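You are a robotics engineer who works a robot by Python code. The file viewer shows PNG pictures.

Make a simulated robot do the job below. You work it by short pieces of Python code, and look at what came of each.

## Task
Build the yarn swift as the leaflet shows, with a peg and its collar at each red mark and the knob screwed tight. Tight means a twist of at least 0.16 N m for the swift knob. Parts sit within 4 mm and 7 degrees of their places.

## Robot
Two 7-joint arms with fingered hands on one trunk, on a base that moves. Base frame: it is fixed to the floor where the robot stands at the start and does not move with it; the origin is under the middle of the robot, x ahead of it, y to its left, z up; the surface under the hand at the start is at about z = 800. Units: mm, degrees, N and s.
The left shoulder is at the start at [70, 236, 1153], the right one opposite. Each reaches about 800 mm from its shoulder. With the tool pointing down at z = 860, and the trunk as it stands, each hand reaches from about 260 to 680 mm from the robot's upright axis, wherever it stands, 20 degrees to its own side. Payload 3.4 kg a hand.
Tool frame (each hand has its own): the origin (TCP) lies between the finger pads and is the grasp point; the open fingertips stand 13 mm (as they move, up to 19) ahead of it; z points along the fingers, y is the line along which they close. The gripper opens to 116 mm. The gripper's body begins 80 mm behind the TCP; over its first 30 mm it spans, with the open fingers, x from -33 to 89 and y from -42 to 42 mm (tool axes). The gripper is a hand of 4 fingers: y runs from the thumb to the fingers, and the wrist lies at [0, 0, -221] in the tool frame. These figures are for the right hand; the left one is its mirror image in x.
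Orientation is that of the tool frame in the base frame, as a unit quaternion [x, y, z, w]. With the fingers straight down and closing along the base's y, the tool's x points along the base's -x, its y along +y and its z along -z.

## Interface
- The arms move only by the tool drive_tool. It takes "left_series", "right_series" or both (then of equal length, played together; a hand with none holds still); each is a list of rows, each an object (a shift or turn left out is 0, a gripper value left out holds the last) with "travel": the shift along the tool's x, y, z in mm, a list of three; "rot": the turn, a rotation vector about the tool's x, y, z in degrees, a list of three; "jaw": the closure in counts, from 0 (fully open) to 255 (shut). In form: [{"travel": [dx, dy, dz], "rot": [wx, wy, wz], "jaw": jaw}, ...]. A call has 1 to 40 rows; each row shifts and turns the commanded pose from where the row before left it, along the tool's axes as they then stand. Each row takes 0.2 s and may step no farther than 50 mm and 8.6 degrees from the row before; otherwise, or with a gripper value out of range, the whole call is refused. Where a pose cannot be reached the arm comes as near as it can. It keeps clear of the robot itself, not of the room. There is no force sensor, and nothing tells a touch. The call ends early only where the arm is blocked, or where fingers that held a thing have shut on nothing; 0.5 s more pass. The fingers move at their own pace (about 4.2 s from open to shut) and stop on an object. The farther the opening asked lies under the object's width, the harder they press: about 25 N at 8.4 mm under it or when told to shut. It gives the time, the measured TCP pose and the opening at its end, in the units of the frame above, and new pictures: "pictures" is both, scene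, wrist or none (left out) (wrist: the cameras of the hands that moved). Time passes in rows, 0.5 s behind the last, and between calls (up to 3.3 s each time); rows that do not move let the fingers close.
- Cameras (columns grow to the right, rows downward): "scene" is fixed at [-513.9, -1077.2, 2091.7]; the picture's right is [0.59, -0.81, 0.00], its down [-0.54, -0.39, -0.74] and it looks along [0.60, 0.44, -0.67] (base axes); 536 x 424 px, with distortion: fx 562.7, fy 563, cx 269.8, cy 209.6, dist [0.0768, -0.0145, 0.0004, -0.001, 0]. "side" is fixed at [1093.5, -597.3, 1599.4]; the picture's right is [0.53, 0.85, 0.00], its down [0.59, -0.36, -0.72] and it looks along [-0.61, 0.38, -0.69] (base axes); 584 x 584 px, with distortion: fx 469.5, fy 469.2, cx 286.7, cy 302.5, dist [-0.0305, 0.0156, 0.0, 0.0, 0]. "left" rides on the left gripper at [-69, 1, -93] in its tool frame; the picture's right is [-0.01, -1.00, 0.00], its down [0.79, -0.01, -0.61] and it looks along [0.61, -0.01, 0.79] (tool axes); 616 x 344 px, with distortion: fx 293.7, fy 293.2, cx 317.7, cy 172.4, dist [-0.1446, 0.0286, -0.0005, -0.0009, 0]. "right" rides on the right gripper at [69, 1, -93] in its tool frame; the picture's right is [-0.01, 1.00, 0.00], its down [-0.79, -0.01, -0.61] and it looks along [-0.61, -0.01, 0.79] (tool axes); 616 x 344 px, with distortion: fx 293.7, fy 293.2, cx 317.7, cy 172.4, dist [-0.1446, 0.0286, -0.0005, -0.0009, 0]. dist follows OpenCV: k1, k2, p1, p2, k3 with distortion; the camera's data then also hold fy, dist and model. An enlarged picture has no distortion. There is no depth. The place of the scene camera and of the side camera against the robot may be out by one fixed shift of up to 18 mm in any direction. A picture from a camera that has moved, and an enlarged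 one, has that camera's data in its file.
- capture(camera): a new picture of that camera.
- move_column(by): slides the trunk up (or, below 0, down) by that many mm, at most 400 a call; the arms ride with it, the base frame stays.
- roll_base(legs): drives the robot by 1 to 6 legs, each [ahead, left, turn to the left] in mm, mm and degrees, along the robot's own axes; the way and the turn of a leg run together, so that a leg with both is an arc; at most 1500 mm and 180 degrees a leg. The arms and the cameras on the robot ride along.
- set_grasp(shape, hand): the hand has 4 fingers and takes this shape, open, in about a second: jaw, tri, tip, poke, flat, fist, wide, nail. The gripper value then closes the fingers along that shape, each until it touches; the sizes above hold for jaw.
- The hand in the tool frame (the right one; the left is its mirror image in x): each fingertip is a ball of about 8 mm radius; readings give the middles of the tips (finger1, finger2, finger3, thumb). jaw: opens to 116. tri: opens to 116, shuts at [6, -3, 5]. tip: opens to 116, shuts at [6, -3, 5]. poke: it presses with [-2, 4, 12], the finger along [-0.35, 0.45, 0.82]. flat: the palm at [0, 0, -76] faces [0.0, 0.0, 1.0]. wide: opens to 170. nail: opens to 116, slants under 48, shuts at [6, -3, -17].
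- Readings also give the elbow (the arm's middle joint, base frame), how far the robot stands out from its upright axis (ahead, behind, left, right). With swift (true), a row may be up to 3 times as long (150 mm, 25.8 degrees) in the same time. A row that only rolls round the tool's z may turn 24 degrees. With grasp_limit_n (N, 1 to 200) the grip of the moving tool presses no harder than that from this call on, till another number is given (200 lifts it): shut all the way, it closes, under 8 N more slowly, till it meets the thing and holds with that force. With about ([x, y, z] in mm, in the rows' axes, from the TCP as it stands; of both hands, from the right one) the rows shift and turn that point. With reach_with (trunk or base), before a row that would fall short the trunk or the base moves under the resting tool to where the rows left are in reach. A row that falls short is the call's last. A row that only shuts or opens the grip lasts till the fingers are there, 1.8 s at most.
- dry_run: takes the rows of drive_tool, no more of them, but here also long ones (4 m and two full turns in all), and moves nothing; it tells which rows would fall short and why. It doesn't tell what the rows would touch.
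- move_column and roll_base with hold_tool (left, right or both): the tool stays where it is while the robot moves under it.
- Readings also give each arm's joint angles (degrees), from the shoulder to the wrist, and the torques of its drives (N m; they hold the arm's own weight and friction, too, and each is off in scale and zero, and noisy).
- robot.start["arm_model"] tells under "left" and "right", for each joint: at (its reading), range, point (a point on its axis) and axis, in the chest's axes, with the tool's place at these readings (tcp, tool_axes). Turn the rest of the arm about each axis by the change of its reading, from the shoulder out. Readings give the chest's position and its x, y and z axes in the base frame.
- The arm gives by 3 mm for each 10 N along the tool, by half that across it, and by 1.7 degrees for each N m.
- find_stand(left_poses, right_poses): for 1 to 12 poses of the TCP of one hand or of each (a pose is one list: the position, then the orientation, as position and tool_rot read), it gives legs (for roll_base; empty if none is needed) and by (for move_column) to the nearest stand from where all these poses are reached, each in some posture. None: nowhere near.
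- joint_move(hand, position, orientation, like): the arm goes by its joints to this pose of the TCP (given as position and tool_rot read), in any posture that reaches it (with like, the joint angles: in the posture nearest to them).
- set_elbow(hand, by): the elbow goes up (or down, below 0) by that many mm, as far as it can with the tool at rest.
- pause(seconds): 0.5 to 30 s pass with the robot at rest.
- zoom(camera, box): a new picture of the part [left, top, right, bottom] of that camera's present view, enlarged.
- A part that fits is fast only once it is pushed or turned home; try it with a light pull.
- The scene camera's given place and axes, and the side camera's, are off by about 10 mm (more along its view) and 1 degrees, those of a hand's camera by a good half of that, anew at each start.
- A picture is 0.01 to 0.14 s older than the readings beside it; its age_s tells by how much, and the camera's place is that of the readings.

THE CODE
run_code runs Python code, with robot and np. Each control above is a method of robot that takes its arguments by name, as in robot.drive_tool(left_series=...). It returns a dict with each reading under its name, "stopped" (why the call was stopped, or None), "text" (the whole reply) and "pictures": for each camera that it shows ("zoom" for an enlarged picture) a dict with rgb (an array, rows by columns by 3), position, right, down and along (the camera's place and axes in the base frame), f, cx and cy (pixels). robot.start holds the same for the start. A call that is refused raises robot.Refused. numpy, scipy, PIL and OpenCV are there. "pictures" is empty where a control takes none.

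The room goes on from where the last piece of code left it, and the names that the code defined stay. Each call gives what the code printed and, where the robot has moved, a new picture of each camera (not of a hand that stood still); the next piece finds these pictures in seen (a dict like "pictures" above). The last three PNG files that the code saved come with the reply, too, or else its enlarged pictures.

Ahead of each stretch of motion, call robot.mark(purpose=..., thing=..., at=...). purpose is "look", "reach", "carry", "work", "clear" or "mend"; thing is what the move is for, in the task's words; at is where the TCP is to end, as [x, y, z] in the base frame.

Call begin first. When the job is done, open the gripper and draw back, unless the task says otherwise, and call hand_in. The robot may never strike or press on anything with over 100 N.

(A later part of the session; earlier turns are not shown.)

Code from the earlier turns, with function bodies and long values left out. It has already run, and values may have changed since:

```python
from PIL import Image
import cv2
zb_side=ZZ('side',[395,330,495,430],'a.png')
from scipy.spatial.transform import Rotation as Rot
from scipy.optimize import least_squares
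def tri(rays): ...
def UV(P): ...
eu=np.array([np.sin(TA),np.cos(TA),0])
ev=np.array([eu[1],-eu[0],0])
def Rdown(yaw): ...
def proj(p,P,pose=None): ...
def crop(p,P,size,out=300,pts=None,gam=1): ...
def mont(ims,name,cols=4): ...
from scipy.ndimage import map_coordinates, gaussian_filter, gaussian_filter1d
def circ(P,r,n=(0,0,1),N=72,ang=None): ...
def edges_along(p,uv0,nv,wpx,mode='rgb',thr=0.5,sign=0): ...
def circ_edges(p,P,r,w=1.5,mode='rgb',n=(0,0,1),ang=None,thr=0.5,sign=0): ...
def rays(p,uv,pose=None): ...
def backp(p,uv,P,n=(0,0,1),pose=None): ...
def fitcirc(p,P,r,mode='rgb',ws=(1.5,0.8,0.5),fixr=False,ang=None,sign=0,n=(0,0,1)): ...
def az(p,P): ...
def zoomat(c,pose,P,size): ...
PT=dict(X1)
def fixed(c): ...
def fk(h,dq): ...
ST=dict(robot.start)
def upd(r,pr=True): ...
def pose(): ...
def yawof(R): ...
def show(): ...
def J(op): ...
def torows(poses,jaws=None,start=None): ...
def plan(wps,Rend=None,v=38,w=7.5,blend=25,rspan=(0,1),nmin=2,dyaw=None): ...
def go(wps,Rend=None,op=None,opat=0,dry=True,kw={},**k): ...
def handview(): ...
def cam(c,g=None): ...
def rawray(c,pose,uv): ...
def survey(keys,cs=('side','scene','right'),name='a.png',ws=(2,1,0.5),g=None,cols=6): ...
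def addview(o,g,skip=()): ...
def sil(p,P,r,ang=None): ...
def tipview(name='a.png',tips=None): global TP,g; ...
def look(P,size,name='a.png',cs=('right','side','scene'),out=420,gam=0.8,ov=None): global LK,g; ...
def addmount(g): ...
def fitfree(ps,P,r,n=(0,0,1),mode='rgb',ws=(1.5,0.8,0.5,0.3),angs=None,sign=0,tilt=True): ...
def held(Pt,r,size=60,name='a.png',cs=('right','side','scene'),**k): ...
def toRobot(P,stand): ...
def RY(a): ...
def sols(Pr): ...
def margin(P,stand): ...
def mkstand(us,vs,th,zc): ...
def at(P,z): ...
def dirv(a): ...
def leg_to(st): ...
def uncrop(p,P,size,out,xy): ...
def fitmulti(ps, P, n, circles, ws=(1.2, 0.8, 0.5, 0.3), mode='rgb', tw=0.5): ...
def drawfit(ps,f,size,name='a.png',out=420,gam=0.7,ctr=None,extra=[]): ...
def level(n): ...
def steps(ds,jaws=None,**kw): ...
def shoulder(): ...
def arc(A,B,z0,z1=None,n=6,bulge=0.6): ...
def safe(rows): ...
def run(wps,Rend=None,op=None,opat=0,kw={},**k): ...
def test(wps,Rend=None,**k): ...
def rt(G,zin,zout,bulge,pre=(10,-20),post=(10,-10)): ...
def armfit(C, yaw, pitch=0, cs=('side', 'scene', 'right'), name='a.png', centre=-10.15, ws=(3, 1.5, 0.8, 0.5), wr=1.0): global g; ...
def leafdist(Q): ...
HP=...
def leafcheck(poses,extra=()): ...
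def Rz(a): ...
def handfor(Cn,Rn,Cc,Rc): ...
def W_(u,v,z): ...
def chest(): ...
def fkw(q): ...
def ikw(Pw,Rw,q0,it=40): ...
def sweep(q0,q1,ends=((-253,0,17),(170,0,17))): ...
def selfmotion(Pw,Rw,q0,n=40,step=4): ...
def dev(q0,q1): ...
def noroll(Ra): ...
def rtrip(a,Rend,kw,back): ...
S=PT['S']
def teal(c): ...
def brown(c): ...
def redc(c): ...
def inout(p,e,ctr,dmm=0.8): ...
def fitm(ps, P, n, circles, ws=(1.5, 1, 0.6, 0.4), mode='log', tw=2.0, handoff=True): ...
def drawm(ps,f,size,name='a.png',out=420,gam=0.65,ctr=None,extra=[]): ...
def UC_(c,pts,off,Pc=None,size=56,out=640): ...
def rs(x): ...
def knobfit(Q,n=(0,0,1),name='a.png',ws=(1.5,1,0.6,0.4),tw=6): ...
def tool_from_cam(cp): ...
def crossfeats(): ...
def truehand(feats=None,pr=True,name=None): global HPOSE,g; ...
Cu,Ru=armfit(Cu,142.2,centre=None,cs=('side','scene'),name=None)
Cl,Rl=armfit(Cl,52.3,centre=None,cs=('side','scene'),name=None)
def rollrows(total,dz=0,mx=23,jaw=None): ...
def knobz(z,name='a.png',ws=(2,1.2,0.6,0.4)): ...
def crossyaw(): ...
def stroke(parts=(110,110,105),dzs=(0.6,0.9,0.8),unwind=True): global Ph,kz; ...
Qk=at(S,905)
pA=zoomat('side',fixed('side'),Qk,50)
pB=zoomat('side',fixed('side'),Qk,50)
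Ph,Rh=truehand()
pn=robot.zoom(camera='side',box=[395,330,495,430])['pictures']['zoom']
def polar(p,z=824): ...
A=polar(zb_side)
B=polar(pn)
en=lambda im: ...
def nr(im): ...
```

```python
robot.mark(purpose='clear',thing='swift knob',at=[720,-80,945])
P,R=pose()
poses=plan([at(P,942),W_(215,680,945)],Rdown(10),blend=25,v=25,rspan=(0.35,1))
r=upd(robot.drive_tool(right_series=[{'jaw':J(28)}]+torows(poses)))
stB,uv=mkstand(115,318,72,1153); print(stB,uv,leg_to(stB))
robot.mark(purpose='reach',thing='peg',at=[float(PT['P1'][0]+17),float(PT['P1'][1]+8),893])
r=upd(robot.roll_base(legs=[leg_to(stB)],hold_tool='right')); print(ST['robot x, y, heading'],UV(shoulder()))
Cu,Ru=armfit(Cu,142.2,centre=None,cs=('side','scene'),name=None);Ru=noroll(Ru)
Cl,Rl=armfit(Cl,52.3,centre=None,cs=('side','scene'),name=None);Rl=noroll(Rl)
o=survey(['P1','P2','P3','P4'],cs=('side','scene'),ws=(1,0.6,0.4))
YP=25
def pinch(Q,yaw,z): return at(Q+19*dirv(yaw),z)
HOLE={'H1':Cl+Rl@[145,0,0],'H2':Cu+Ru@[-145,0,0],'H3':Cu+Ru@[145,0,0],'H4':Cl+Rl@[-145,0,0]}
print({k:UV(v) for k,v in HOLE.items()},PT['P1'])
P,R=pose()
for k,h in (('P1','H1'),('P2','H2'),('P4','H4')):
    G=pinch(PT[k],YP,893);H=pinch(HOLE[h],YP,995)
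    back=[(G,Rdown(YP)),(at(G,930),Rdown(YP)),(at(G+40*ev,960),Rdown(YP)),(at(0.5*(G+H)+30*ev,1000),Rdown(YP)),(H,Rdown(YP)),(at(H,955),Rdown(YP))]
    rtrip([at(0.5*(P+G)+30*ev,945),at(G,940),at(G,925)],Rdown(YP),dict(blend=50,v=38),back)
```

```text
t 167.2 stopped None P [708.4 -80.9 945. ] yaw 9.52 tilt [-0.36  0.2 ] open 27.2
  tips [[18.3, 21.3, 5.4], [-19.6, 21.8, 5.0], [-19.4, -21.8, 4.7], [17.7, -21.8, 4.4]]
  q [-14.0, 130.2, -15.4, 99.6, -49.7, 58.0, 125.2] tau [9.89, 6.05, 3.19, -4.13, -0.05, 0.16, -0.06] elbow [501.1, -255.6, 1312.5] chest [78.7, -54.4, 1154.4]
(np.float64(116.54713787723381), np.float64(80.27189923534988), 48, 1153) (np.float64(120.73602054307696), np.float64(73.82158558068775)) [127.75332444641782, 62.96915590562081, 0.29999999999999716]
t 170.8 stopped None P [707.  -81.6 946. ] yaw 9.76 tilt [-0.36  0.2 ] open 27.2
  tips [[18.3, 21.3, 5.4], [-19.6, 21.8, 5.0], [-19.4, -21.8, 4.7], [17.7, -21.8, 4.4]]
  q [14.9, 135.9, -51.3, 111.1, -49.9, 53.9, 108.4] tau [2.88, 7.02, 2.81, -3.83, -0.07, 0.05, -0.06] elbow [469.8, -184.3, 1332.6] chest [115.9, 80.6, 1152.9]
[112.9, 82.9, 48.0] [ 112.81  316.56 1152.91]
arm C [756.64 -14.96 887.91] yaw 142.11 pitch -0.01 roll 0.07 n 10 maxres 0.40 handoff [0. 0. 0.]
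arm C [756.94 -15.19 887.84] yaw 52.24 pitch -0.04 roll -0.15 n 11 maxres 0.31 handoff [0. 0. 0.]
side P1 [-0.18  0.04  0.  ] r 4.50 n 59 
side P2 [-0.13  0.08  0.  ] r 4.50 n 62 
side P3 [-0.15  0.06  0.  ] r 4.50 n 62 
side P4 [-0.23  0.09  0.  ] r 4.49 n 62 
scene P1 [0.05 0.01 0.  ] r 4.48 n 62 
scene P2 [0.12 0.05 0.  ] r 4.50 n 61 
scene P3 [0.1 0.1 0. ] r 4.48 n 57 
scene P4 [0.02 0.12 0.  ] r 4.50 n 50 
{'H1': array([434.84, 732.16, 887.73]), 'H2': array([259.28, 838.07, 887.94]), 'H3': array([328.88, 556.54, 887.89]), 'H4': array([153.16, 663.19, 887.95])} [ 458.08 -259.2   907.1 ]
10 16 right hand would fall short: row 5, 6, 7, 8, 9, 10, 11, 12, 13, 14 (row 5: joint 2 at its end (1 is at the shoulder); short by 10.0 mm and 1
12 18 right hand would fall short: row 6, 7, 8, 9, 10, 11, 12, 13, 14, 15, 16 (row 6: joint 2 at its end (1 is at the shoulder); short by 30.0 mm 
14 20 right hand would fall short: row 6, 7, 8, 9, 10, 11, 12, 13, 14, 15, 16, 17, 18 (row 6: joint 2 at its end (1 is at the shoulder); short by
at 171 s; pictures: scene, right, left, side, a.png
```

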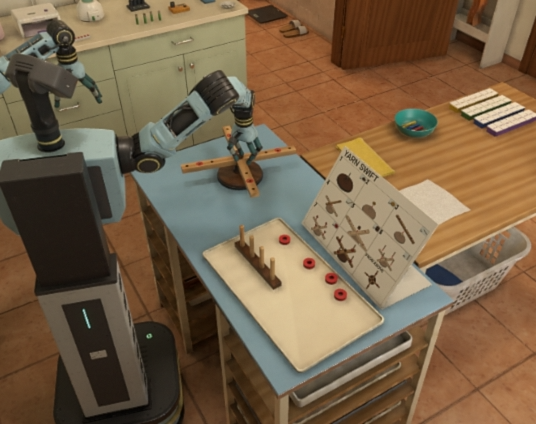

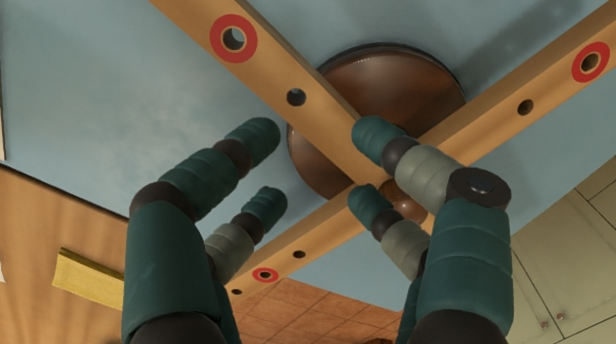

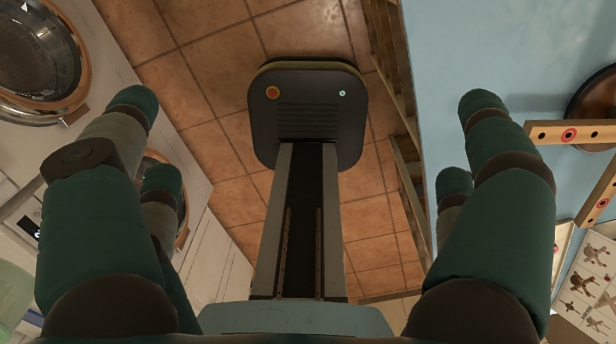

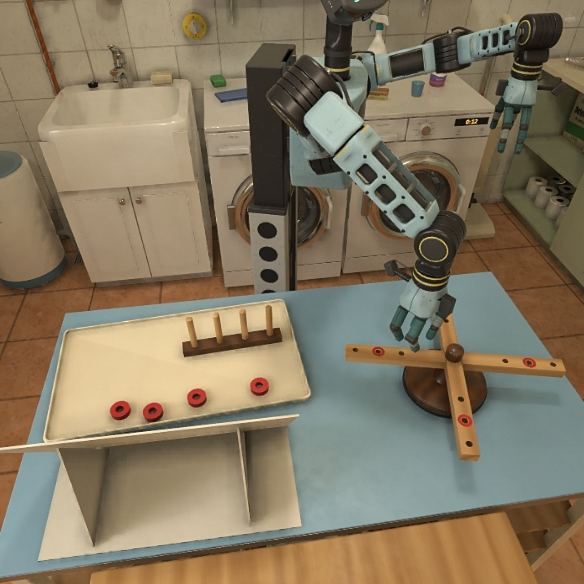

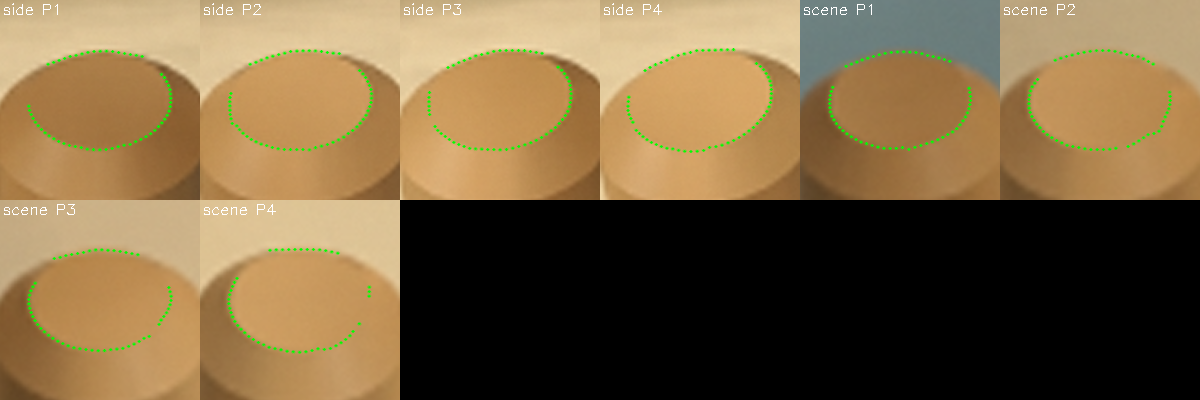

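```python
r=upd(robot.set_elbow(hand='right',by=-170))
P,R=pose()
for k,h in (('P1','H1'),('P2','H2'),('P4','H4')):
    G=pinch(PT[k],YP,893);H=pinch(HOLE[h],YP,995)
    back=[(G,Rdown(YP)),(at(G,925),Rdown(YP)),(at(G+40*ev,945),Rdown(YP)),(at(0.5*(G+H)+30*ev,1000),Rdown(YP)),(H,Rdown(YP)),(at(H,955),Rdown(YP))]
    rtrip([at(0.5*(P+G)+20*ev,940),at(G,935),at(G,925)],Rdown(YP),dict(blend=50,v=38),back)
```

```text
t 172.8 stopped None P [707.2 -81.4 946.1] yaw 9.87 tilt [-0.24  0.09] open 27.1
  tips [[18.3, 21.3, 5.4], [-19.6, 21.8, 5.0], [-19.4, -21.8, 4.7], [17.7, -21.8, 4.4]]
  q [81.6, 116.5, -81.3, 111.1, -85.8, 89.7, 123.0] tau [2.17, 0.78, 4.51, -0.93, -0.1, 0.17, -0.05] elbow [462.5, -269.3, 1166.8] chest [115.8, 80.2, 1149.8]
10 16 right hand would fall short: row 5, 6, 7, 8, 9, 10, 11, 12, 13, 14 (row 5: joint 2 at its end (1 is at the shoulder); short by 10.0 mm and 0
12 18 right hand would fall short: row 6, 7, 8, 9, 10, 11, 12, 13, 14, 15, 16 (row 6: joint 2 at its end (1 is at the shoulder); short by 29.0 mm 
14 20 right hand would fall short: row 6, 7, 8, 9, 10, 11, 12, 13, 14, 15, 16, 17, 18 (row 6: joint 2 at its end (1 is at the shoulder); short by
at 173 s; pictures: scene, side
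```

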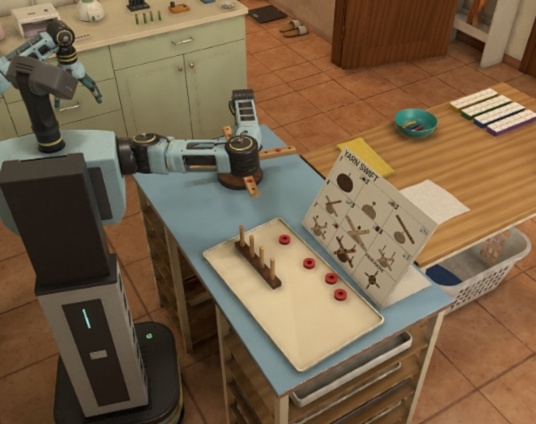

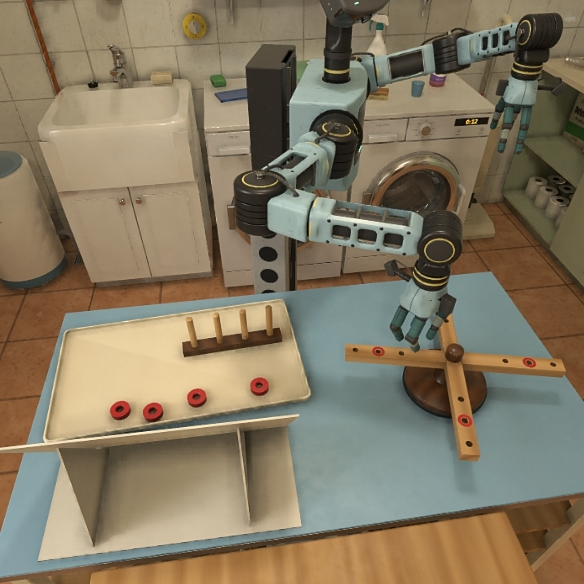

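```python
qa=np.array(ST['right_joint angles'],float)
G=pinch(PT['P1'],YP,893)
for Pw in (at(G,945),at(G+50*ev,960)):
    L=selfmotion(Pw,Rdown(YP),[-55,0,95,125,-120,105,60],n=25)
    print(UV(Pw),len(L))
    if L:
        L.sort(key=lambda q:q[0])
        for q in (L[0],L[-1]): print(q.round(),fkw(q)[2].round())
        qb=L[0]
        for t in np.linspace(0,1,9):
            p,Rm,el=fkw(qa+(qb-qa)*t); print('%.2f'%t,UV(p).round(),'yaw %.0f tilt %.0f'%(yawof(Rm),np.degrees(np.arccos(min(1,-Rm[2,2])))),'low %.0f'%min((p+Rm@e)[2] for e in HP),UV(el).round())
cur=(112.9,82.9,48,1150)
for zc in (1150,1200,1250):
    st=cur[:3]+(zc,);print(zc)
    for nm,Q in [('P1',G),('P1hi',at(G,935)),('P4hi',pinch(PT['P4'],YP,935)),('mid',W_(80,600,1000))]+[(h+z_,pinch(HOLE[h],YP,z)) for h in HOLE for z_,z in (('lo',904),('hi',1000))]:
        d,s=sols(toRobot(Q,st)); 
        if s is None: print('  ',nm,'none');continue
        ok=(s[:,0]>-66)&(s[:,0]<170)&(s[:,1]>-23)&(s[:,1]<147)&(np.abs(s[:,2])<147)&(s[:,4]<115)
        f_=lambda m:'J1 %d..%d'%(s[m,0].min(),s[m,0].max()) if m.any() else '-'
        print('  ',nm,int(d),'normal',f_(ok&(s[:,1]<90)&(s[:,2]>-60)),'flipped',f_(ok&(s[:,1]>90)))
```

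```text
[-36.13 536.37 945.  ] 0
[-36.13 586.37 960.  ] 0
1150
   P1 272 normal J1 -62..167 flipped J1 -61..-38
   P1hi 270 normal J1 -65..169 flipped -
   P4hi 398 normal J1 -63..169 flipped J1 -58..11
   mid 296 normal J1 77..166 flipped J1 107..107
   H1lo 542 normal J1 52..115 flipped J1 -64..-58
   H1hi 546 normal J1 70..125 flipped J1 -64..-48
   H2lo 558 normal J1 42..119 flipped J1 -65..-51
   H2hi 562 normal J1 63..134 flipped J1 -64..-38
   H3lo 339 normal J1 -56..146 flipped J1 -16..143
   H3hi 346 normal J1 -38..163 flipped J1 0..141
   H4lo 365 normal J1 -62..167 flipped J1 -5..137
   H4hi 371 normal J1 76..167 flipped J1 24..113
1200
   P1 283 normal J1 -64..168 flipped J1 -62..10
   P1hi 274 normal J1 -64..169 flipped J1 -64..-27
   P4hi 400 normal J1 -63..167 flipped J1 -61..25
   mid 288 normal J1 -63..169 flipped -
   H1lo 547 normal J1 47..106 flipped -
   H1hi 542 normal J1 58..120 flipped J1 -65..-52
   H2lo 562 normal J1 37..107 flipped J1 -65..-65
   H2hi 558 normal J1 50..128 flipped J1 -65..-42
   H3lo 347 normal J1 -40..135 flipped J1 -28..113
   H3hi 339 normal J1 -39..154 flipped J1 -7..140
   H4lo 371 normal J1 -63..168 flipped J1 -26..150
   H4hi 364 normal J1 -60..167 flipped J1 8..125
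1250
   P1 302 normal J1 -62..169 flipped J1 -62..42
   P1hi 286 normal J1 -62..165 flipped J1 -65..18
   P4hi 409 normal J1 -64..169 flipped J1 -65..37
   mid 289 normal J1 -64..167 flipped -
   H1lo 556 normal J1 45..97 flipped -
   H1hi 542 normal J1 51..114 flipped J1 -65..-59
   H2lo 571 normal J1 39..91 flipped -
   H2hi 558 normal J1 41..118 flipped J1 -65..-52
   H3lo 361 normal J1 -20..123 flipped J1 -39..-25
   H3hi 340 normal J1 -55..145 flipped J1 -17..143
   H4lo 385 normal J1 -63..165 flipped J1 -44..149
   H4hi 365 normal J1 -62..169 flipped J1 -10..137
at 173 s; pictures: none, as the robot has not moved
```

```python
c_=100*eu+60*ev; stP=(c_[0],c_[1],14,1150); stB=(116.5,80.3,48,1150)
robot.mark(purpose='reach',thing='peg',at=[float(v) for v in pinch(PT['P4'],-24,894)])
r=upd(robot.roll_base(legs=[leg_to(stP)])); print(ST['robot x, y, heading'],UV(shoulder()),UV(pose()[0]),UV(np.array(ST['left_position'])))
YP=-24
G=pinch(PT['P4'],YP,928); P,R=pose()
rows=torows(plan([at(G,942),G],Rdown(YP),blend=15,v=14,nmin=8),[J(24)]+[None]*40); n=len(rows)
Rl_=Rot.from_quat(ST['left_tool_rot']).as_matrix(); dl=Rl_.T@(Rz(14)@np.array([-70,260,0.]))
sp=np.minimum(1,np.minimum(np.arange(n)+0.8,n-np.arange(n)-0.4)/2.5);sp/=sp.sum()
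lrows=[{'travel':[float(v) for v in dl*s]} for s in sp]
t=robot.dry_run(right_series=rows,left_series=lrows)['text'];print(n,t)
if 'every row' in t:
    r=upd(robot.drive_tool(right_series=rows,left_series=lrows)); print(UV(np.array(ST['left_position'])),ST['left_elbow'])
    o=survey(['P1','P2','P3','P4'],cs=('side','scene'),ws=(1,0.6,0.4),name=None)
    _=look(PT['P4'],110)
```

```text
t 174.9 stopped None P [ 498.7 -398.6  946.5] yaw -24.01 tilt [-0.29  0.3 ] open 27.1
  tips [[18.3, 21.3, 5.4], [-19.6, 21.8, 5.0], [-19.4, -21.8, 4.7], [17.7, -21.8, 4.4]]
  q [81.5, 116.5, -81.2, 111.1, -85.8, 89.7, 123.1] tau [1.14, 1.47, 4.41, -1.07, -0.01, 0.01, -0.09] elbow [192.4, -418.1, 1169.4] chest [97.8, 63.7, 1149.1]
[94.7, 66.1, 14.1] [ -44.42  261.06 1149.22] [-161.3   617.71  946.5 ] [ 360.13  446.96 1123.9 ]
9 every row is in reach
left fingertips at the last pose, as now bent (base frame): [[425.0, 451.0, 1119.0], [388.0, 442.0, 1119.0], [420.0, 314.0, 1119.0], [457.0, 323.0, 1119.0]]
right fingertips at the last pose, as now bent (base frame): [[409.0, -399.0, 921.0], [444.0, -414.0, 921.0], [426.0, -454.0, 921.0], [392.0, -439.0, 921.0]]
t 177.9 stopped None P [ 417.8 -425.9  927.2] yaw -23.90 tilt [ 0.22 -0.05] open 23.5
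  tips [[18.5, 18.6, 4.1], [-19.2, 18.8, 4.5], [-18.5, -19.8, 5.2], [19.1, -19.7, 4.5]]
  q [81.8, 133.8, -86.9, 119.8, -86.5, 84.4, 114.3] tau [-2.95, 0.8, 4.31, -0.8, -0.04, 0.04, -0.01] elbow [112.7, -396.0, 1174.9] chest [97.8, 64.5, 1149.4]
[ 520.23  228.78 1124.2 ] [199.5, 556.2, 1231.4]
side P1 [-0.18  0.05  0.  ] r 4.50 n 61 
side P2 [-0.13  0.08  0.  ] r 4.49 n 63 
side P3 [-0.14  0.08  0.  ] r 4.49 n 61 
side P4 [-0.24  0.07  0.  ] r 4.50 n 60 
scene P1 [-0.22 -0.17  0.  ] r 4.48 n 23 BAD
scene P2 [0.12 0.07 0.  ] r 4.49 n 43 
scene P3 [0.12 0.07 0.  ] r 4.49 n 59 
scene P4 [0.05 0.08 0.  ] r 4.51 n 49
at 178 s; pictures: scene, right, left, side, a.png
```

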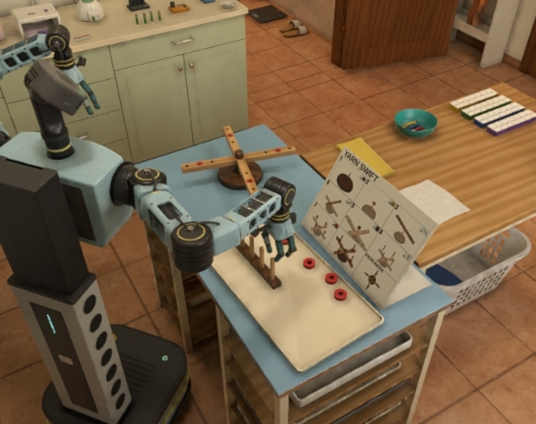

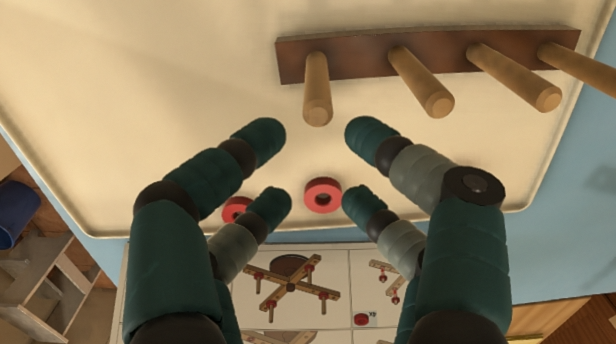

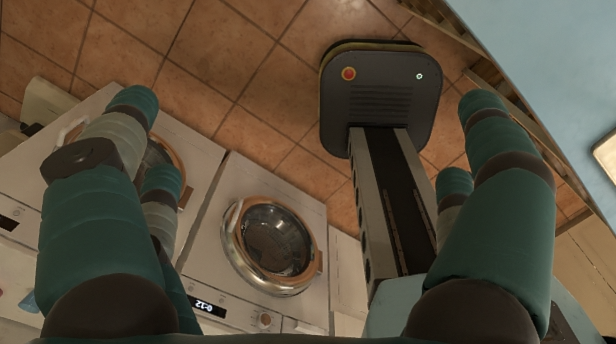

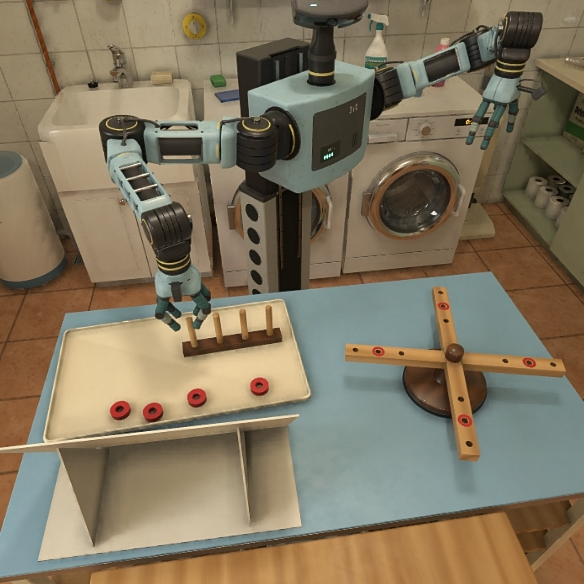

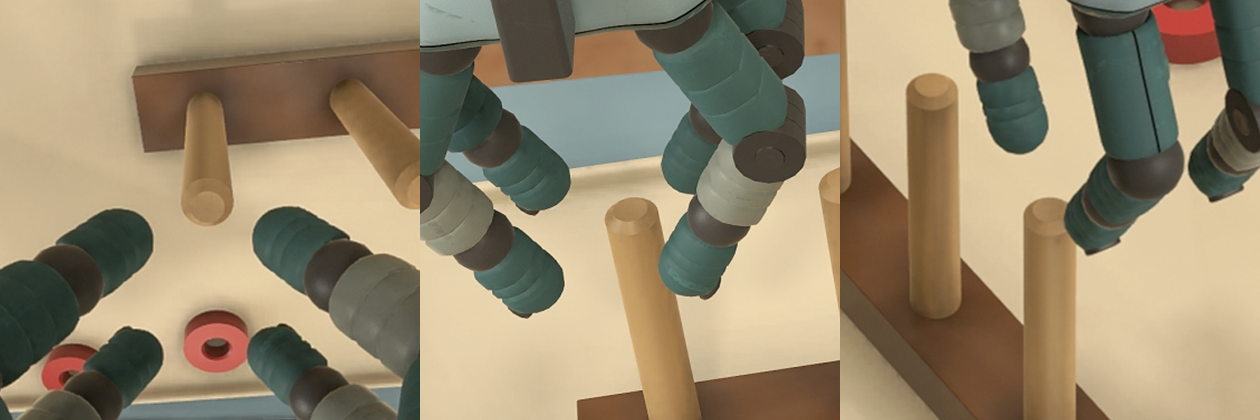

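```python
RACK=['P1','P2','P3','P4']; COLS=['C1','C2b','C3','C4']
def trayfeats(): return [(PT[k],4.5,'rgb',0) for k in RACK]+[(PT[k],18.95,'rgb',0) for k in COLS]
def pegpinch(k,z=895.0):
    global Ph,Rh
    Ph,Rh=truehand(trayfeats()); d=at(PT[k],z)-(Ph+Rh@[19,0,0]); P,R=pose()
    go([P+[d[0],d[1],d[2]*0.5],P+d],Rdown(yawof(R)),dry=False,v=10,blend=8)
    Ph,Rh=truehand(trayfeats()); e=Rh.T@(PT[k]-Ph); print('peg top in tool',e)
    row={'jaw':255}
    if np.hypot(e[0]-19,e[1])>0.6: row['travel']=[float(e[0]-19)*0.8,float(e[1])*0.8,0]
    upd(robot.drive_tool(right_series=[row,{'jaw':255}],grasp_limit_n=20))
    Ph,Rh=truehand([f_ for f_,kk in zip(trayfeats(),RACK+COLS) if kk!=k]); print('peg top in tool',Rh.T@(PT[k]-Ph))
pegpinch('P4')
_=look(PT['P4']-[0,0,30],130)
```

```text
true hand [ 418.03 -426.46  926.81] -reading [ 0.23 -0.56 -0.39] tilt [0.25 0.  ] n 3 cost 0.7
t 179.4 stopped None P [ 417.  -424.8  895.4] yaw -24.01 tilt [0.02 0.11] open 23.5
  tips [[18.5, 18.6, 4.1], [-19.2, 18.8, 4.5], [-18.5, -19.8, 5.2], [19.1, -19.7, 4.5]]
  q [82.3, 133.1, -93.0, 119.8, -89.7, 79.8, 114.8] tau [-2.26, 0.54, 4.08, -0.42, -0.11, 0.0, 0.02] elbow [118.8, -401.6, 1172.6] chest [96.8, 65.0, 1149.7]
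true hand [ 416.18 -425.    896.19] -reading [-0.82 -0.2   0.79] tilt [0.08 0.09] n 4 cost 1.8
peg top in tool [ 17.67   0.89 -10.93]
t 180.5 stopped None P [ 417.4 -423.7  895.8] yaw -24.01 tilt [ 0.11 -0.02] open 8.8
  tips [[18.6, 16.1, 4.7], [-18.2, 9.7, 4.0], [-19.8, -8.4, 5.7], [19.5, -13.0, 3.3]]
  q [82.3, 132.6, -93.1, 119.6, -89.8, 79.6, 115.0] tau [-2.3, 0.95, 4.06, -0.55, -0.07, -0.02, -0.03] elbow [115.3, -399.2, 1172.3] chest [96.8, 65.1, 1149.7]
true hand [ 418.5  -424.3   895.17] -reading [ 1.1  -0.6  -0.63] tilt [0.16 0.05] n 3 cost 0.9
peg top in tool [ 19.48  -0.69 -11.98]
at 180 s; pictures: scene, right, side, a.png
```

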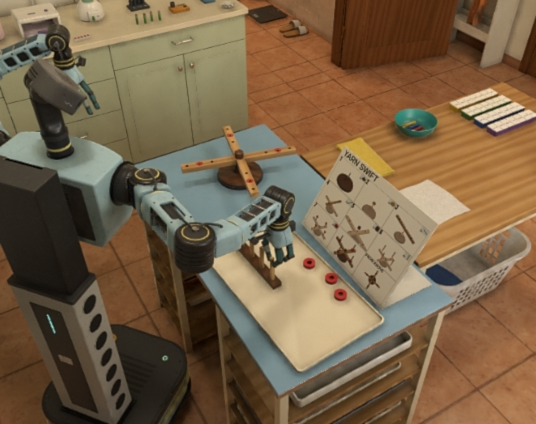

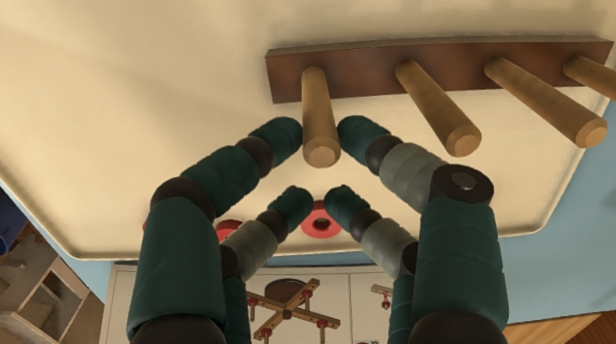

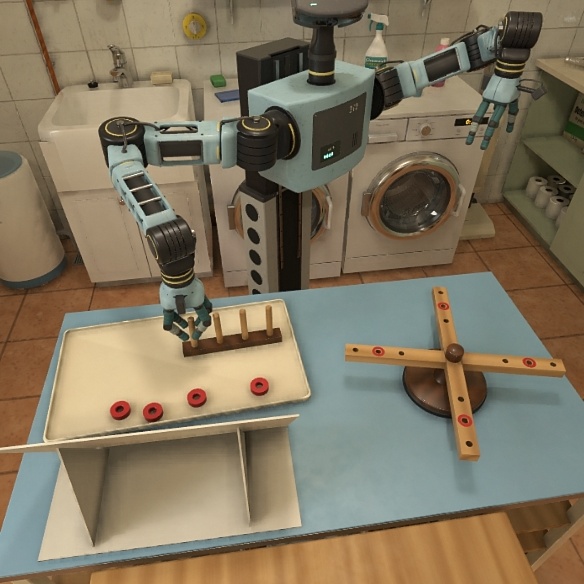

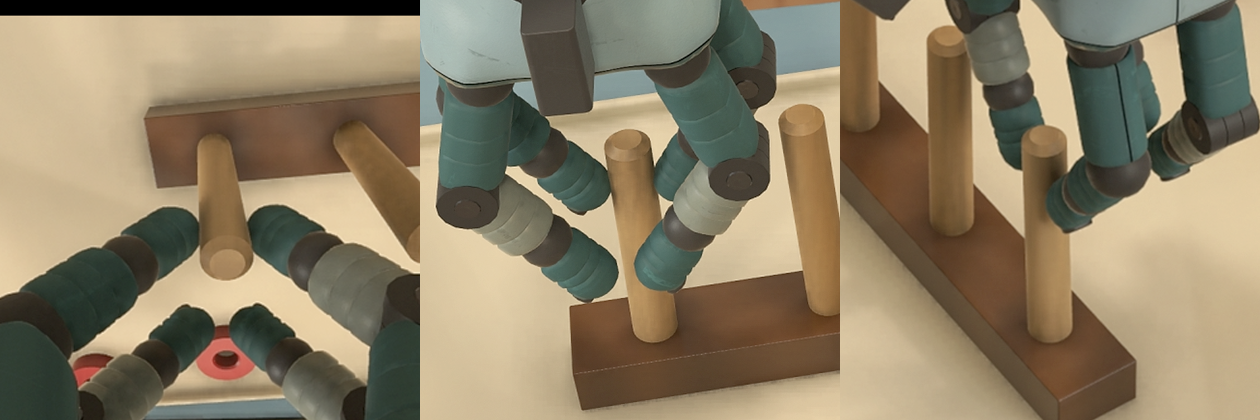

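```python
robot.mark(purpose='carry',thing='peg',at=[float(v) for v in pinch(HOLE['H2'],25,960)])
r=steps([0,0,2,5,8,9,6]); RACK.remove('P4')
Ph,Rh=truehand(trayfeats())
Q=Ph+Rh@[19,0,35]
ims=look(Q,130,name=None); ims+=look(Ph+Rh@[19,0,78],40,name=None,gam=0.65); mont(ims,'a.png',3)
```

```text
t 182.4 stopped None P [ 418.8 -425.6  925.2] yaw -24.01 tilt [ 0.11 -0.02] open 7.0
  tips [[19.1, 13.2, 4.0], [-19.5, 6.3, 4.2], [-18.3, -3.8, 3.5], [19.7, -11.1, 2.9]]
  q [81.8, 133.5, -87.4, 119.8, -86.7, 84.1, 114.5] tau [-3.34, 0.62, 4.51, -1.04, 0.02, 0.16, -0.06] elbow [113.4, -399.1, 1174.1] chest [96.8, 65.0, 1149.7]
true hand [ 418.81 -425.28  924.68] -reading [ 0.01  0.32 -0.52] tilt [0.12 0.  ] n 2 cost 0.2
at 182 s; pictures: scene, right, side, a.png
```

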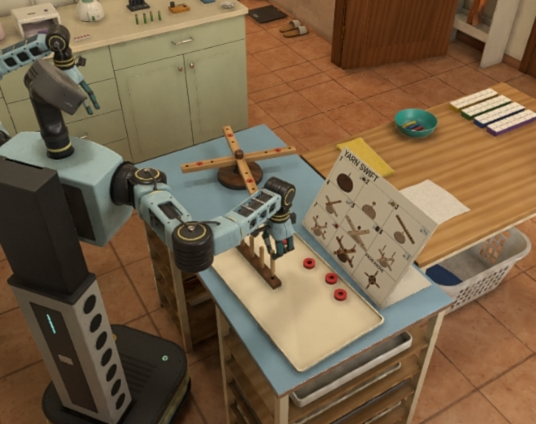

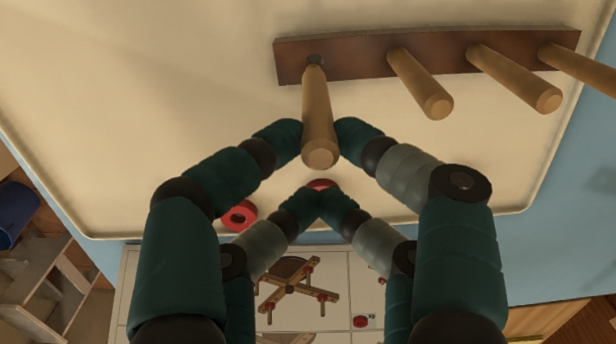

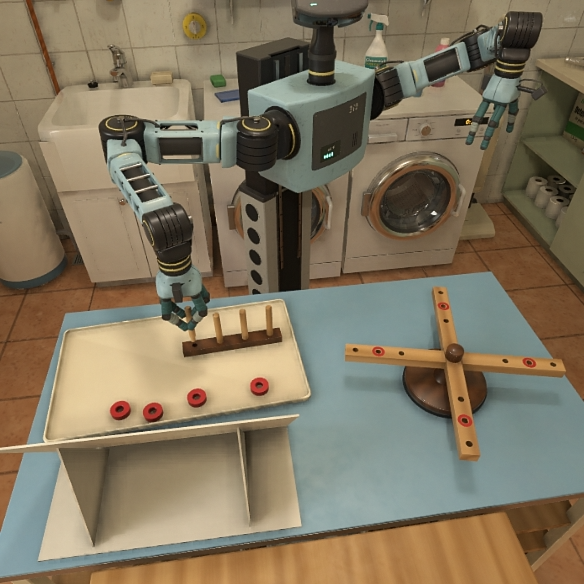

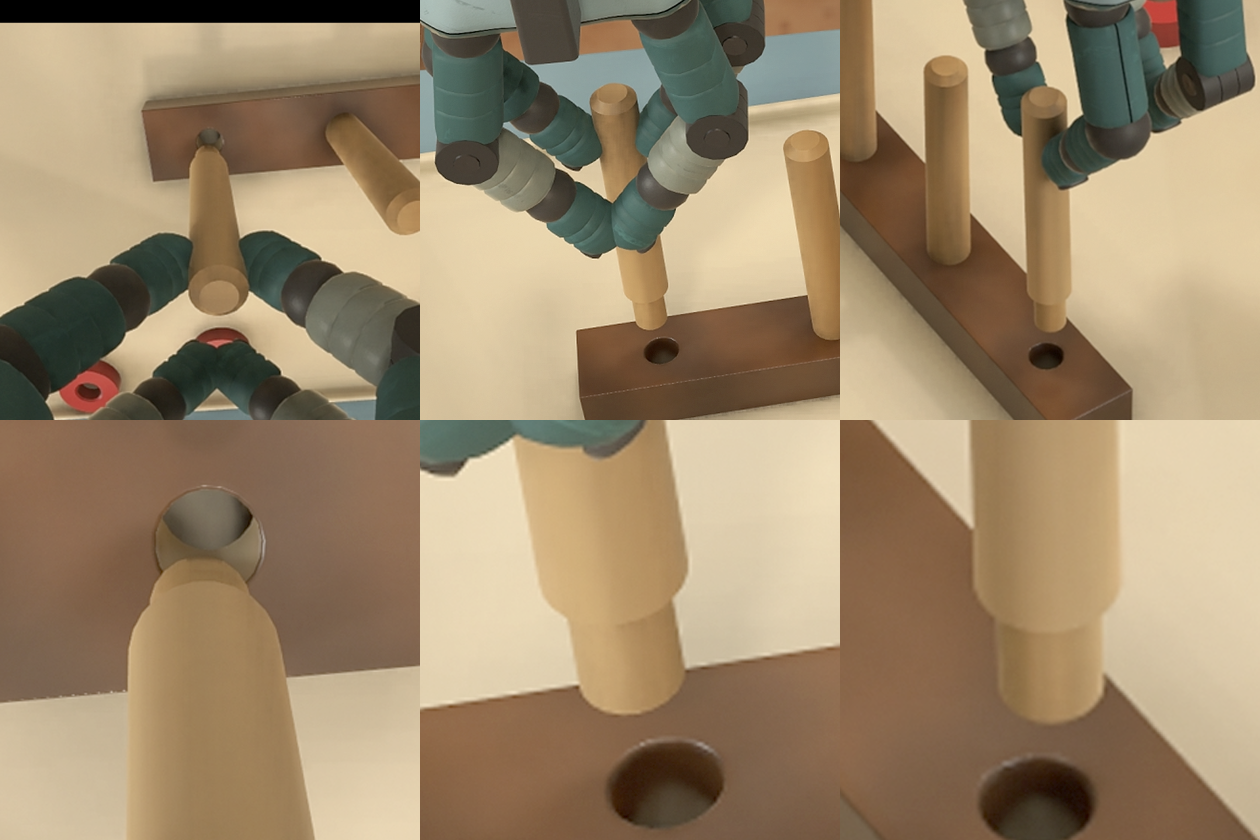

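```python
def cyl_edges(p,P,n,r,hs,w,mode='log'):
    out=[]
    for sg in (1,-1):
        C=P+np.outer(hs,n); v=C-p['pose'][0]; m=np.cross(v,n); dist=np.linalg.norm(m,axis=1); m/=dist[:,None]
        Q=C+sg*m*(r/np.sqrt(np.clip(1-(r/dist)**2,0.05,1)))[:,None]
        uv=proj(p,Q);tv=proj(p,Q+n)-uv;nv=np.c_[tv[:,1],-tv[:,0]];nv/=np.linalg.norm(nv,axis=1)[:,None]
        d=(C.mean(0)-p['pose'][0])@p['pose'][1][:,2]
        e=edges_along(p,uv,nv,max(2.5,w*p['f']/d),mode,0.4); out.append(e[~np.isnan(e[:,0])])
    return np.vstack(out)
LT=14.0
def pegfit(P,n,cs=('right','side','scene'),ws=(3,1.8,1,0.5),tenon=True,name='a.png',freeL=False,hmin=3,extra=[],size=120,hosig=0.25):
    P=np.array(P,float);n=np.array(n,float);n/=np.linalg.norm(n);ho=np.zeros(3);L=LT;P0=P.copy()
    ps=[]
    for c in cs:
        try: ps.append(zoomat(c,HPOSE if c=='right' else fixed(c),P+36*n,size*(0.8 if c=='right' else 0.9)))
        except Exception as ex: pass
    for w in ws:
        es=[]
        for p in ps:
            Q=P+ho*(p['cam']=='right');a=az(p,Q)
            es.append((p,'cyl',0,7.0,cyl_edges(p,Q,n,7.0,np.arange(hmin,80,2.5),w)))
            es.append((p,'circ',84,4.5,circ_edges(p,Q+84*n,4.5,min(w,1.2),'log',n=n,ang=np.arange(0,360,12.),thr=0.3)))
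            if hmin<=3: es.append((p,'circ',0,7.0,circ_edges(p,Q,7.0,w,'log',n=n,ang=a+np.arange(-75,76,8.),thr=0.3)))
            if tenon:
                es.append((p,'ten',-L,5.0,circ_edges(p,Q-L*n,5.0,w,'log',n=n,ang=a+np.arange(-70,71,10.),thr=0.3)))
        es=[e for e in es if len(e[4])]
        def rs(x):
            nn=np.r_[x[3:5],1];nn/=np.linalg.norm(nn);out=[]
            for p,kind,h,r,e in es:
                Q=x[:3]+x[5:8]*(p['cam']=='right')
                if kind=='cyl':
                    o_,d=rays(p,e);m=np.cross(d,nn);m/=np.linalg.norm(m,axis=1)[:,None];out.append(np.abs(m@(Q-o_))-r)
                else:
                    Q=Q+(h if kind=='circ' else -x[8])*nn;out.append(np.linalg.norm(backp(p,e,Q,nn)-Q,axis=1)-r)
            return np.concatenate(out+[(x[:3]-P0)*0.01,x[5:8]*hosig,[(x[8]-LT)*(0.01 if freeL else 100)]])
        s=least_squares(rs,np.r_[P,n[:2]/n[2],ho,L],loss='cauchy',f_scale=max(0.12,w/4),x_scale=[1,1,1,.02,.02,1,1,1,1]);P=s.x[:3];n=np.r_[s.x[3:5],1];n/=np.linalg.norm(n);ho=s.x[5:8];L=s.x[8]
    i=0;cnt={}
    for p,kind,h,r,e in es:
        cnt[p['cam']]=cnt.get(p['cam'],0)+int((np.abs(s.fun[i:i+len(e)])<0.25).sum());i+=len(e)
    print('peg shoulder',P,'tilt',np.degrees(n[:2]),'ho',ho,'L %.1f'%L,cnt)
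    if name:
        mont([crop(p,P+36*n,size*0.85,420,[(e,(0,255,0)) for q,k_,h,r,e in es if q is p]+[(proj(p,circ(P+h*n+ho*(p['cam']=='right'),r,n,N=14)),(255,255,0)) for h,r in ((84,4.5),(0,7),(-L,5))]+[(proj(p,e),(255,0,255)) for e in extra],gam=0.75) for p in ps],name,len(ps))
    return P,n
Pp,npg=pegfit(Ph+Rh@[19,0,72],[0,0,1],freeL=True); print(Rh.T@(Pp-Ph),Rh.T@npg)
```

```text
peg shoulder [ 401.02 -417.73  854.36] tilt [0.26 1.65] ho [-0.02 -0.02  0.11] L 14.5 {'right': 87, 'side': 102, 'scene': 106}
[19.46 -0.39 70.28] [ 0.01  0.03 -1.  ]
at 182 s; pictures: a.png
```

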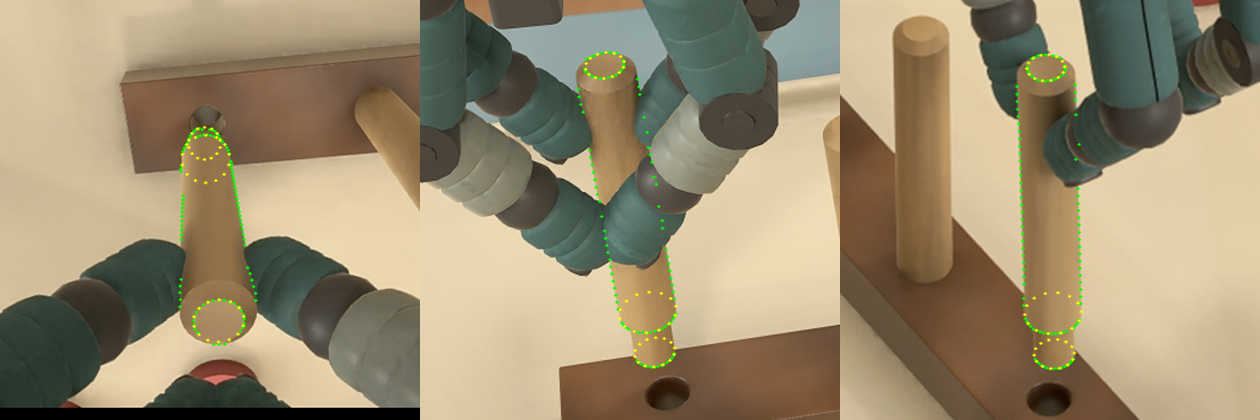

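```python
LT=14.5
def pegtarget(H,yaw,hz,pin,nin):
    # hand pose that stands the held peg upright with its shoulder hz above H
    Rt=Rdown(yaw);Rt=level(Rt@nin)@Rt; return H+[0,0,hz]-Rt@pin,Rt
def refresh():
    global Cu,Ru,Cl,Rl,HOLE
    Cu,Ru=armfit(Cu,np.degrees(np.arctan2(Ru[1,0],Ru[0,0])),centre=None,cs=('side','scene'),name=None);Ru=noroll(Ru)
    Cl,Rl=armfit(Cl,np.degrees(np.arctan2(Rl[1,0],Rl[0,0])),centre=None,cs=('side','scene'),name=None);Rl=noroll(Rl)
    HOLE={'H1':Cl+Rl@[145,0,0],'H2':Cu+Ru@[-145,0,0],'H3':Cu+Ru@[145,0,0],'H4':Cl+Rl@[-145,0,0]}
def ring(h):
    Q=HOLE[h]+[0,0,0.45];rr=[]
    for c in ('side','scene'):
        p=zoomat(c,fixed(c),Q,45);f=fitcirc(p,Q,12.35,'red',sign=-1,ws=(3,1.5,0.6))
        if f and f['n']>=36: rr.append(rays(p,proj(p,f['P']))); print(' ring',h,c,f['P']-Q,f['n'])
    return tri(rr)-[0,0,0.45] if len(rr)==2 else None
RING={h:ring(h) for h in HOLE}; print({h:RING[h]-HOLE[h] for h in HOLE if RING[h] is not None})
pin,nin=Rh.T@(Pp-Ph),Rh.T@npg
P,R=pose()
r=run([at(P+12*ev,1005)],R,v=28)
r=upd(robot.roll_base(legs=[leg_to(stB)])); print(ST['robot x, y, heading'],UV(shoulder()),UV(pose()[0]))
Pt,Rt=pegtarget(HOLE['H2'],22,22,pin,nin)
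r=run([at(Pt,1000),Pt],Rt,v=32,blend=20)
Ph,Rh=truehand(); Pp,npg=pegfit(Ph+Rh@pin,Rh@nin,extra=[circ(HOLE['H2'],5.5,N=16)]); print(Pp-16*npg-HOLE['H2']); ring('H2')
```

```text
ring H1 side [-0.07  0.06  0.  ] 72
 ring H1 scene [0.32 0.18 0.  ] 72
 ring H2 side [0.02 0.06 0.  ] 72
 ring H2 scene [0.   0.11 0.  ] 72
 ring H3 side [-0.03 -0.05  0.  ] 72
 ring H3 scene [0.13 0.01 0.  ] 72
 ring H4 side [-0.02  0.04  0.  ] 72
 ring H4 scene [-0.03  0.05  0.  ] 72
{'H1': array([ 0.01, -0.12,  0.24]), 'H2': array([ 0.01,  0.09, -0.02]), 'H3': array([ 0.02, -0.11,  0.09]), 'H4': array([-0.02,  0.05, -0.01])}
5 rows ok
t 183.9 stopped None P [ 430.5 -430.2 1005.2] yaw -24.01 tilt [ 0.11 -0.02] open 7.0
  tips [[19.1, 13.2, 4.0], [-19.5, 6.3, 4.2], [-18.3, -3.8, 3.5], [19.7, -11.1, 2.9]]
  q [81.4, 130.5, -72.2, 115.1, -80.1, 97.5, 114.3] tau [-2.75, 0.73, 4.39, -1.27, -0.04, 0.09, -0.01] elbow [129.2, -405.6, 1178.2] chest [98.0, 63.3, 1149.2]
t 186.1 stopped None P [ 670.6 -146.6 1004.5] yaw 9.76 tilt [0.1  0.12] open 7.0
  tips [[19.1, 13.2, 4.0], [-19.5, 6.3, 4.2], [-18.3, -3.8, 3.5], [19.7, -11.1, 2.9]]
  q [81.4, 130.6, -72.2, 115.1, -80.1, 97.6, 114.3] tau [-3.03, 0.47, 4.42, -1.47, -0.07, 0.07, 0.02] elbow [406.0, -294.9, 1179.9] chest [119.7, 79.1, 1149.2]
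[122.0, 79.1, 48.2] [ 112.4   320.62 1149.56] [ 138.83  672.25 1004.5 ]
10 rows ok
t 188.8 stopped None P [889.  -97.7 980.1] yaw 21.79 tilt [-0.93  1.22] open 7.0
  tips [[19.1, 13.2, 4.0], [-19.5, 6.3, 4.2], [-18.3, -3.8, 3.5], [19.7, -11.1, 2.9]]
  q [78.2, 76.3, -56.6, 42.2, -107.0, 102.9, 79.6] tau [9.39, 2.4, 2.77, 1.63, 0.0, -0.02, 0.04] elbow [592.8, -136.6, 1148.7] chest [121.7, 80.8, 1149.8]
true hand [890.37 -98.81 980.52] -reading [ 1.37 -1.11  0.42] tilt [-0.87  1.25] n 6 cost 2.7
peg shoulder [ 871.68 -105.43  910.24] tilt [-0.2   0.61] ho [0.01 0.06 0.22] L 14.5 {'right': 94, 'side': 90, 'scene': 103}
[ 0.67 -1.59  6.3 ]
 ring H2 side [0.02 0.06 0.  ] 61
 ring H2 scene [0.02 0.11 0.  ] 63
at 189 s; pictures: scene, right, left, side, a.png
```

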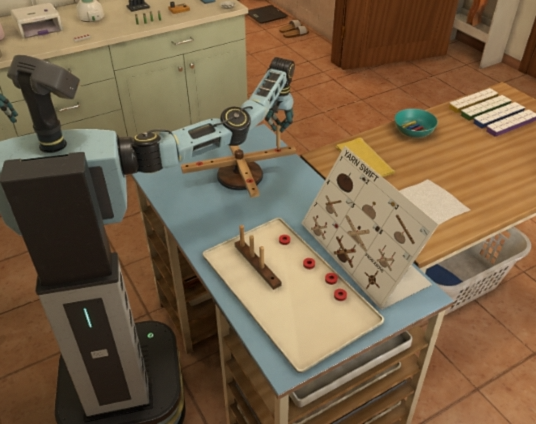

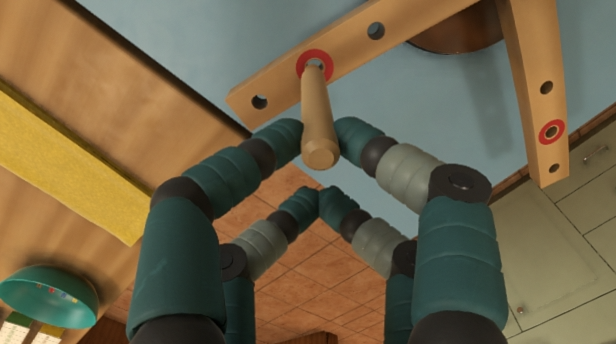

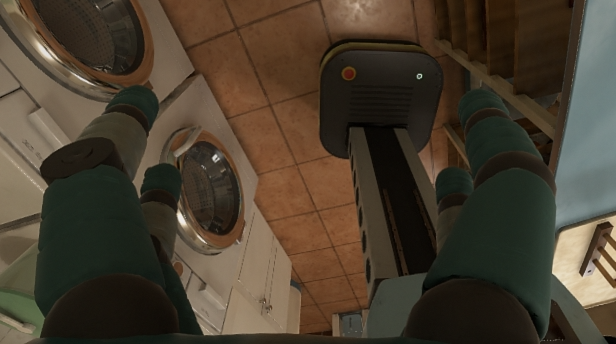

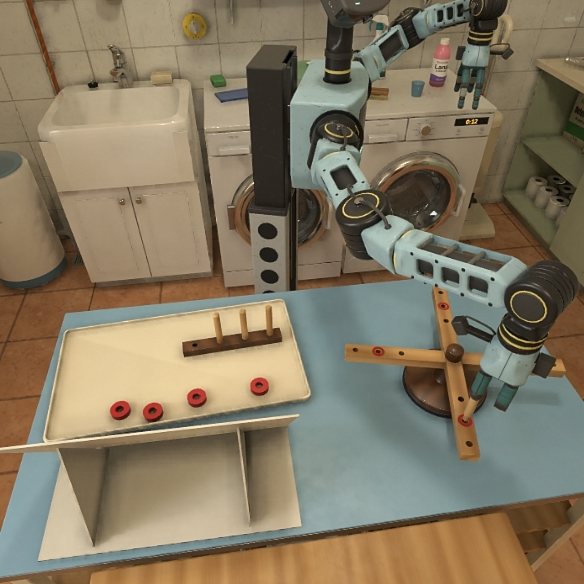

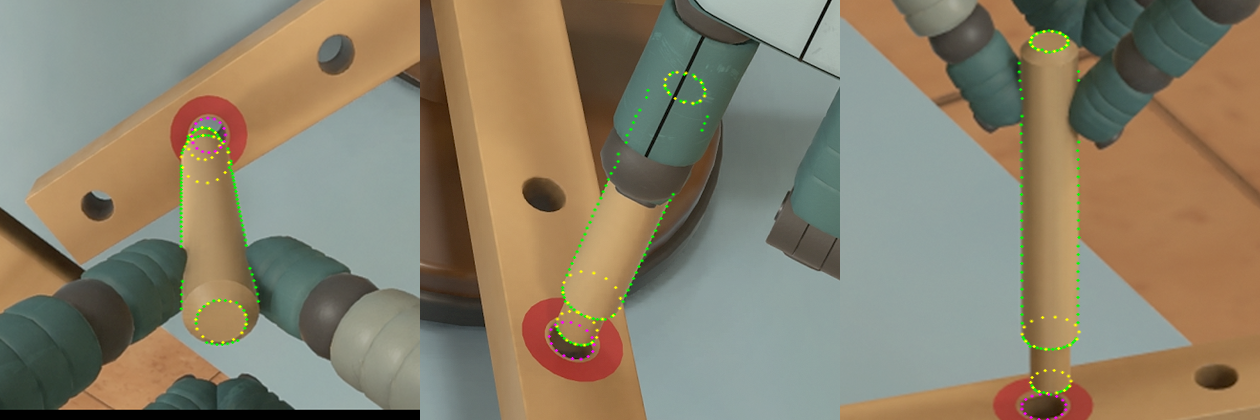

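```python
def pegstate(h,tenon=True,hmin=3,ws=(2,1,0.5)):
    global Ph,Rh,Pp,npg,pin,nin
    Ph,Rh=truehand(pr=False); Pp,npg=pegfit(Ph+Rh@pin,Rh@nin,extra=[circ(HT,5.5,N=16)],tenon=tenon,hmin=hmin,ws=ws); pin,nin=Rh.T@(Pp-Ph),Rh.T@npg
    e=Pp-16*npg-HT; print('  tip-hole',e,'in hand',pin); return e
HT=RING['H2']; pin,nin=Rh.T@(Pp-Ph),Rh.T@npg
e=Pp-16*npg-HT
r=steps([[-e[0]*0.6,-e[1]*0.6,-(e[2]-1.5)*0.5],[-e[0]*0.3,-e[1]*0.3,-(e[2]-1.5)*0.5]])
e=pegstate('H2')
if np.linalg.norm(e[:2])<1.6:
    r=steps([[-e[0]*0.8,-e[1]*0.8,-0.3],-1.5,-2.5,-3])
    e=pegstate('H2',tenon=False); ring('H2')
```

```text
t 189.6 stopped None P [890.4 -97.2 976.5] yaw 21.79 tilt [-0.84  1.35] open 7.0
  tips [[19.1, 13.2, 4.0], [-19.5, 6.3, 4.2], [-18.3, -3.8, 3.5], [19.7, -11.1, 2.9]]
  q [76.9, 76.8, -56.6, 43.2, -105.9, 102.2, 80.2] tau [10.13, 1.94, 2.88, 0.86, -0.07, 0.0, -0.03] elbow [594.3, -135.5, 1144.9] chest [121.7, 80.6, 1149.8]
peg shoulder [ 871.15 -104.78  905.7 ] tilt [-0.22  0.67] ho [ 0.1  -0.07 -0.16] L 14.5 {'right': 92, 'side': 88, 'scene': 105}
  tip-hole [ 0.13 -1.05  1.78] in hand [19.34 -0.89 70.35]
t 190.9 stopped None P [889.6 -97.6 968.4] yaw 21.79 tilt [-0.84  1.35] open 6.5
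  tips [[19.1, 13.2, 4.0], [-19.5, 6.3, 4.2], [-18.3, -3.8, 3.5], [19.4, -11.4, 3.8]]
  q [75.5, 77.1, -56.8, 43.7, -104.8, 101.1, 80.5] tau [9.2, 2.58, 2.99, 1.49, 0.05, 0.01, 0.02] elbow [591.2, -138.9, 1146.0] chest [121.6, 80.6, 1149.8]
peg shoulder [ 871.17 -104.11  898.9 ] tilt [0.01 0.29] ho [ 0.13 -0.07 -0.31] L 14.5 {'right': 81, 'side': 75, 'scene': 101}
  tip-hole [ 0.09 -0.28 -5.02] in hand [19.52 -0.76 70.19]
 ring H2 side [0.02 0.06 0.  ] 59
 ring H2 scene [0.01 0.11 0.  ] 61
at 191 s; pictures: scene, right, side, a.png
```

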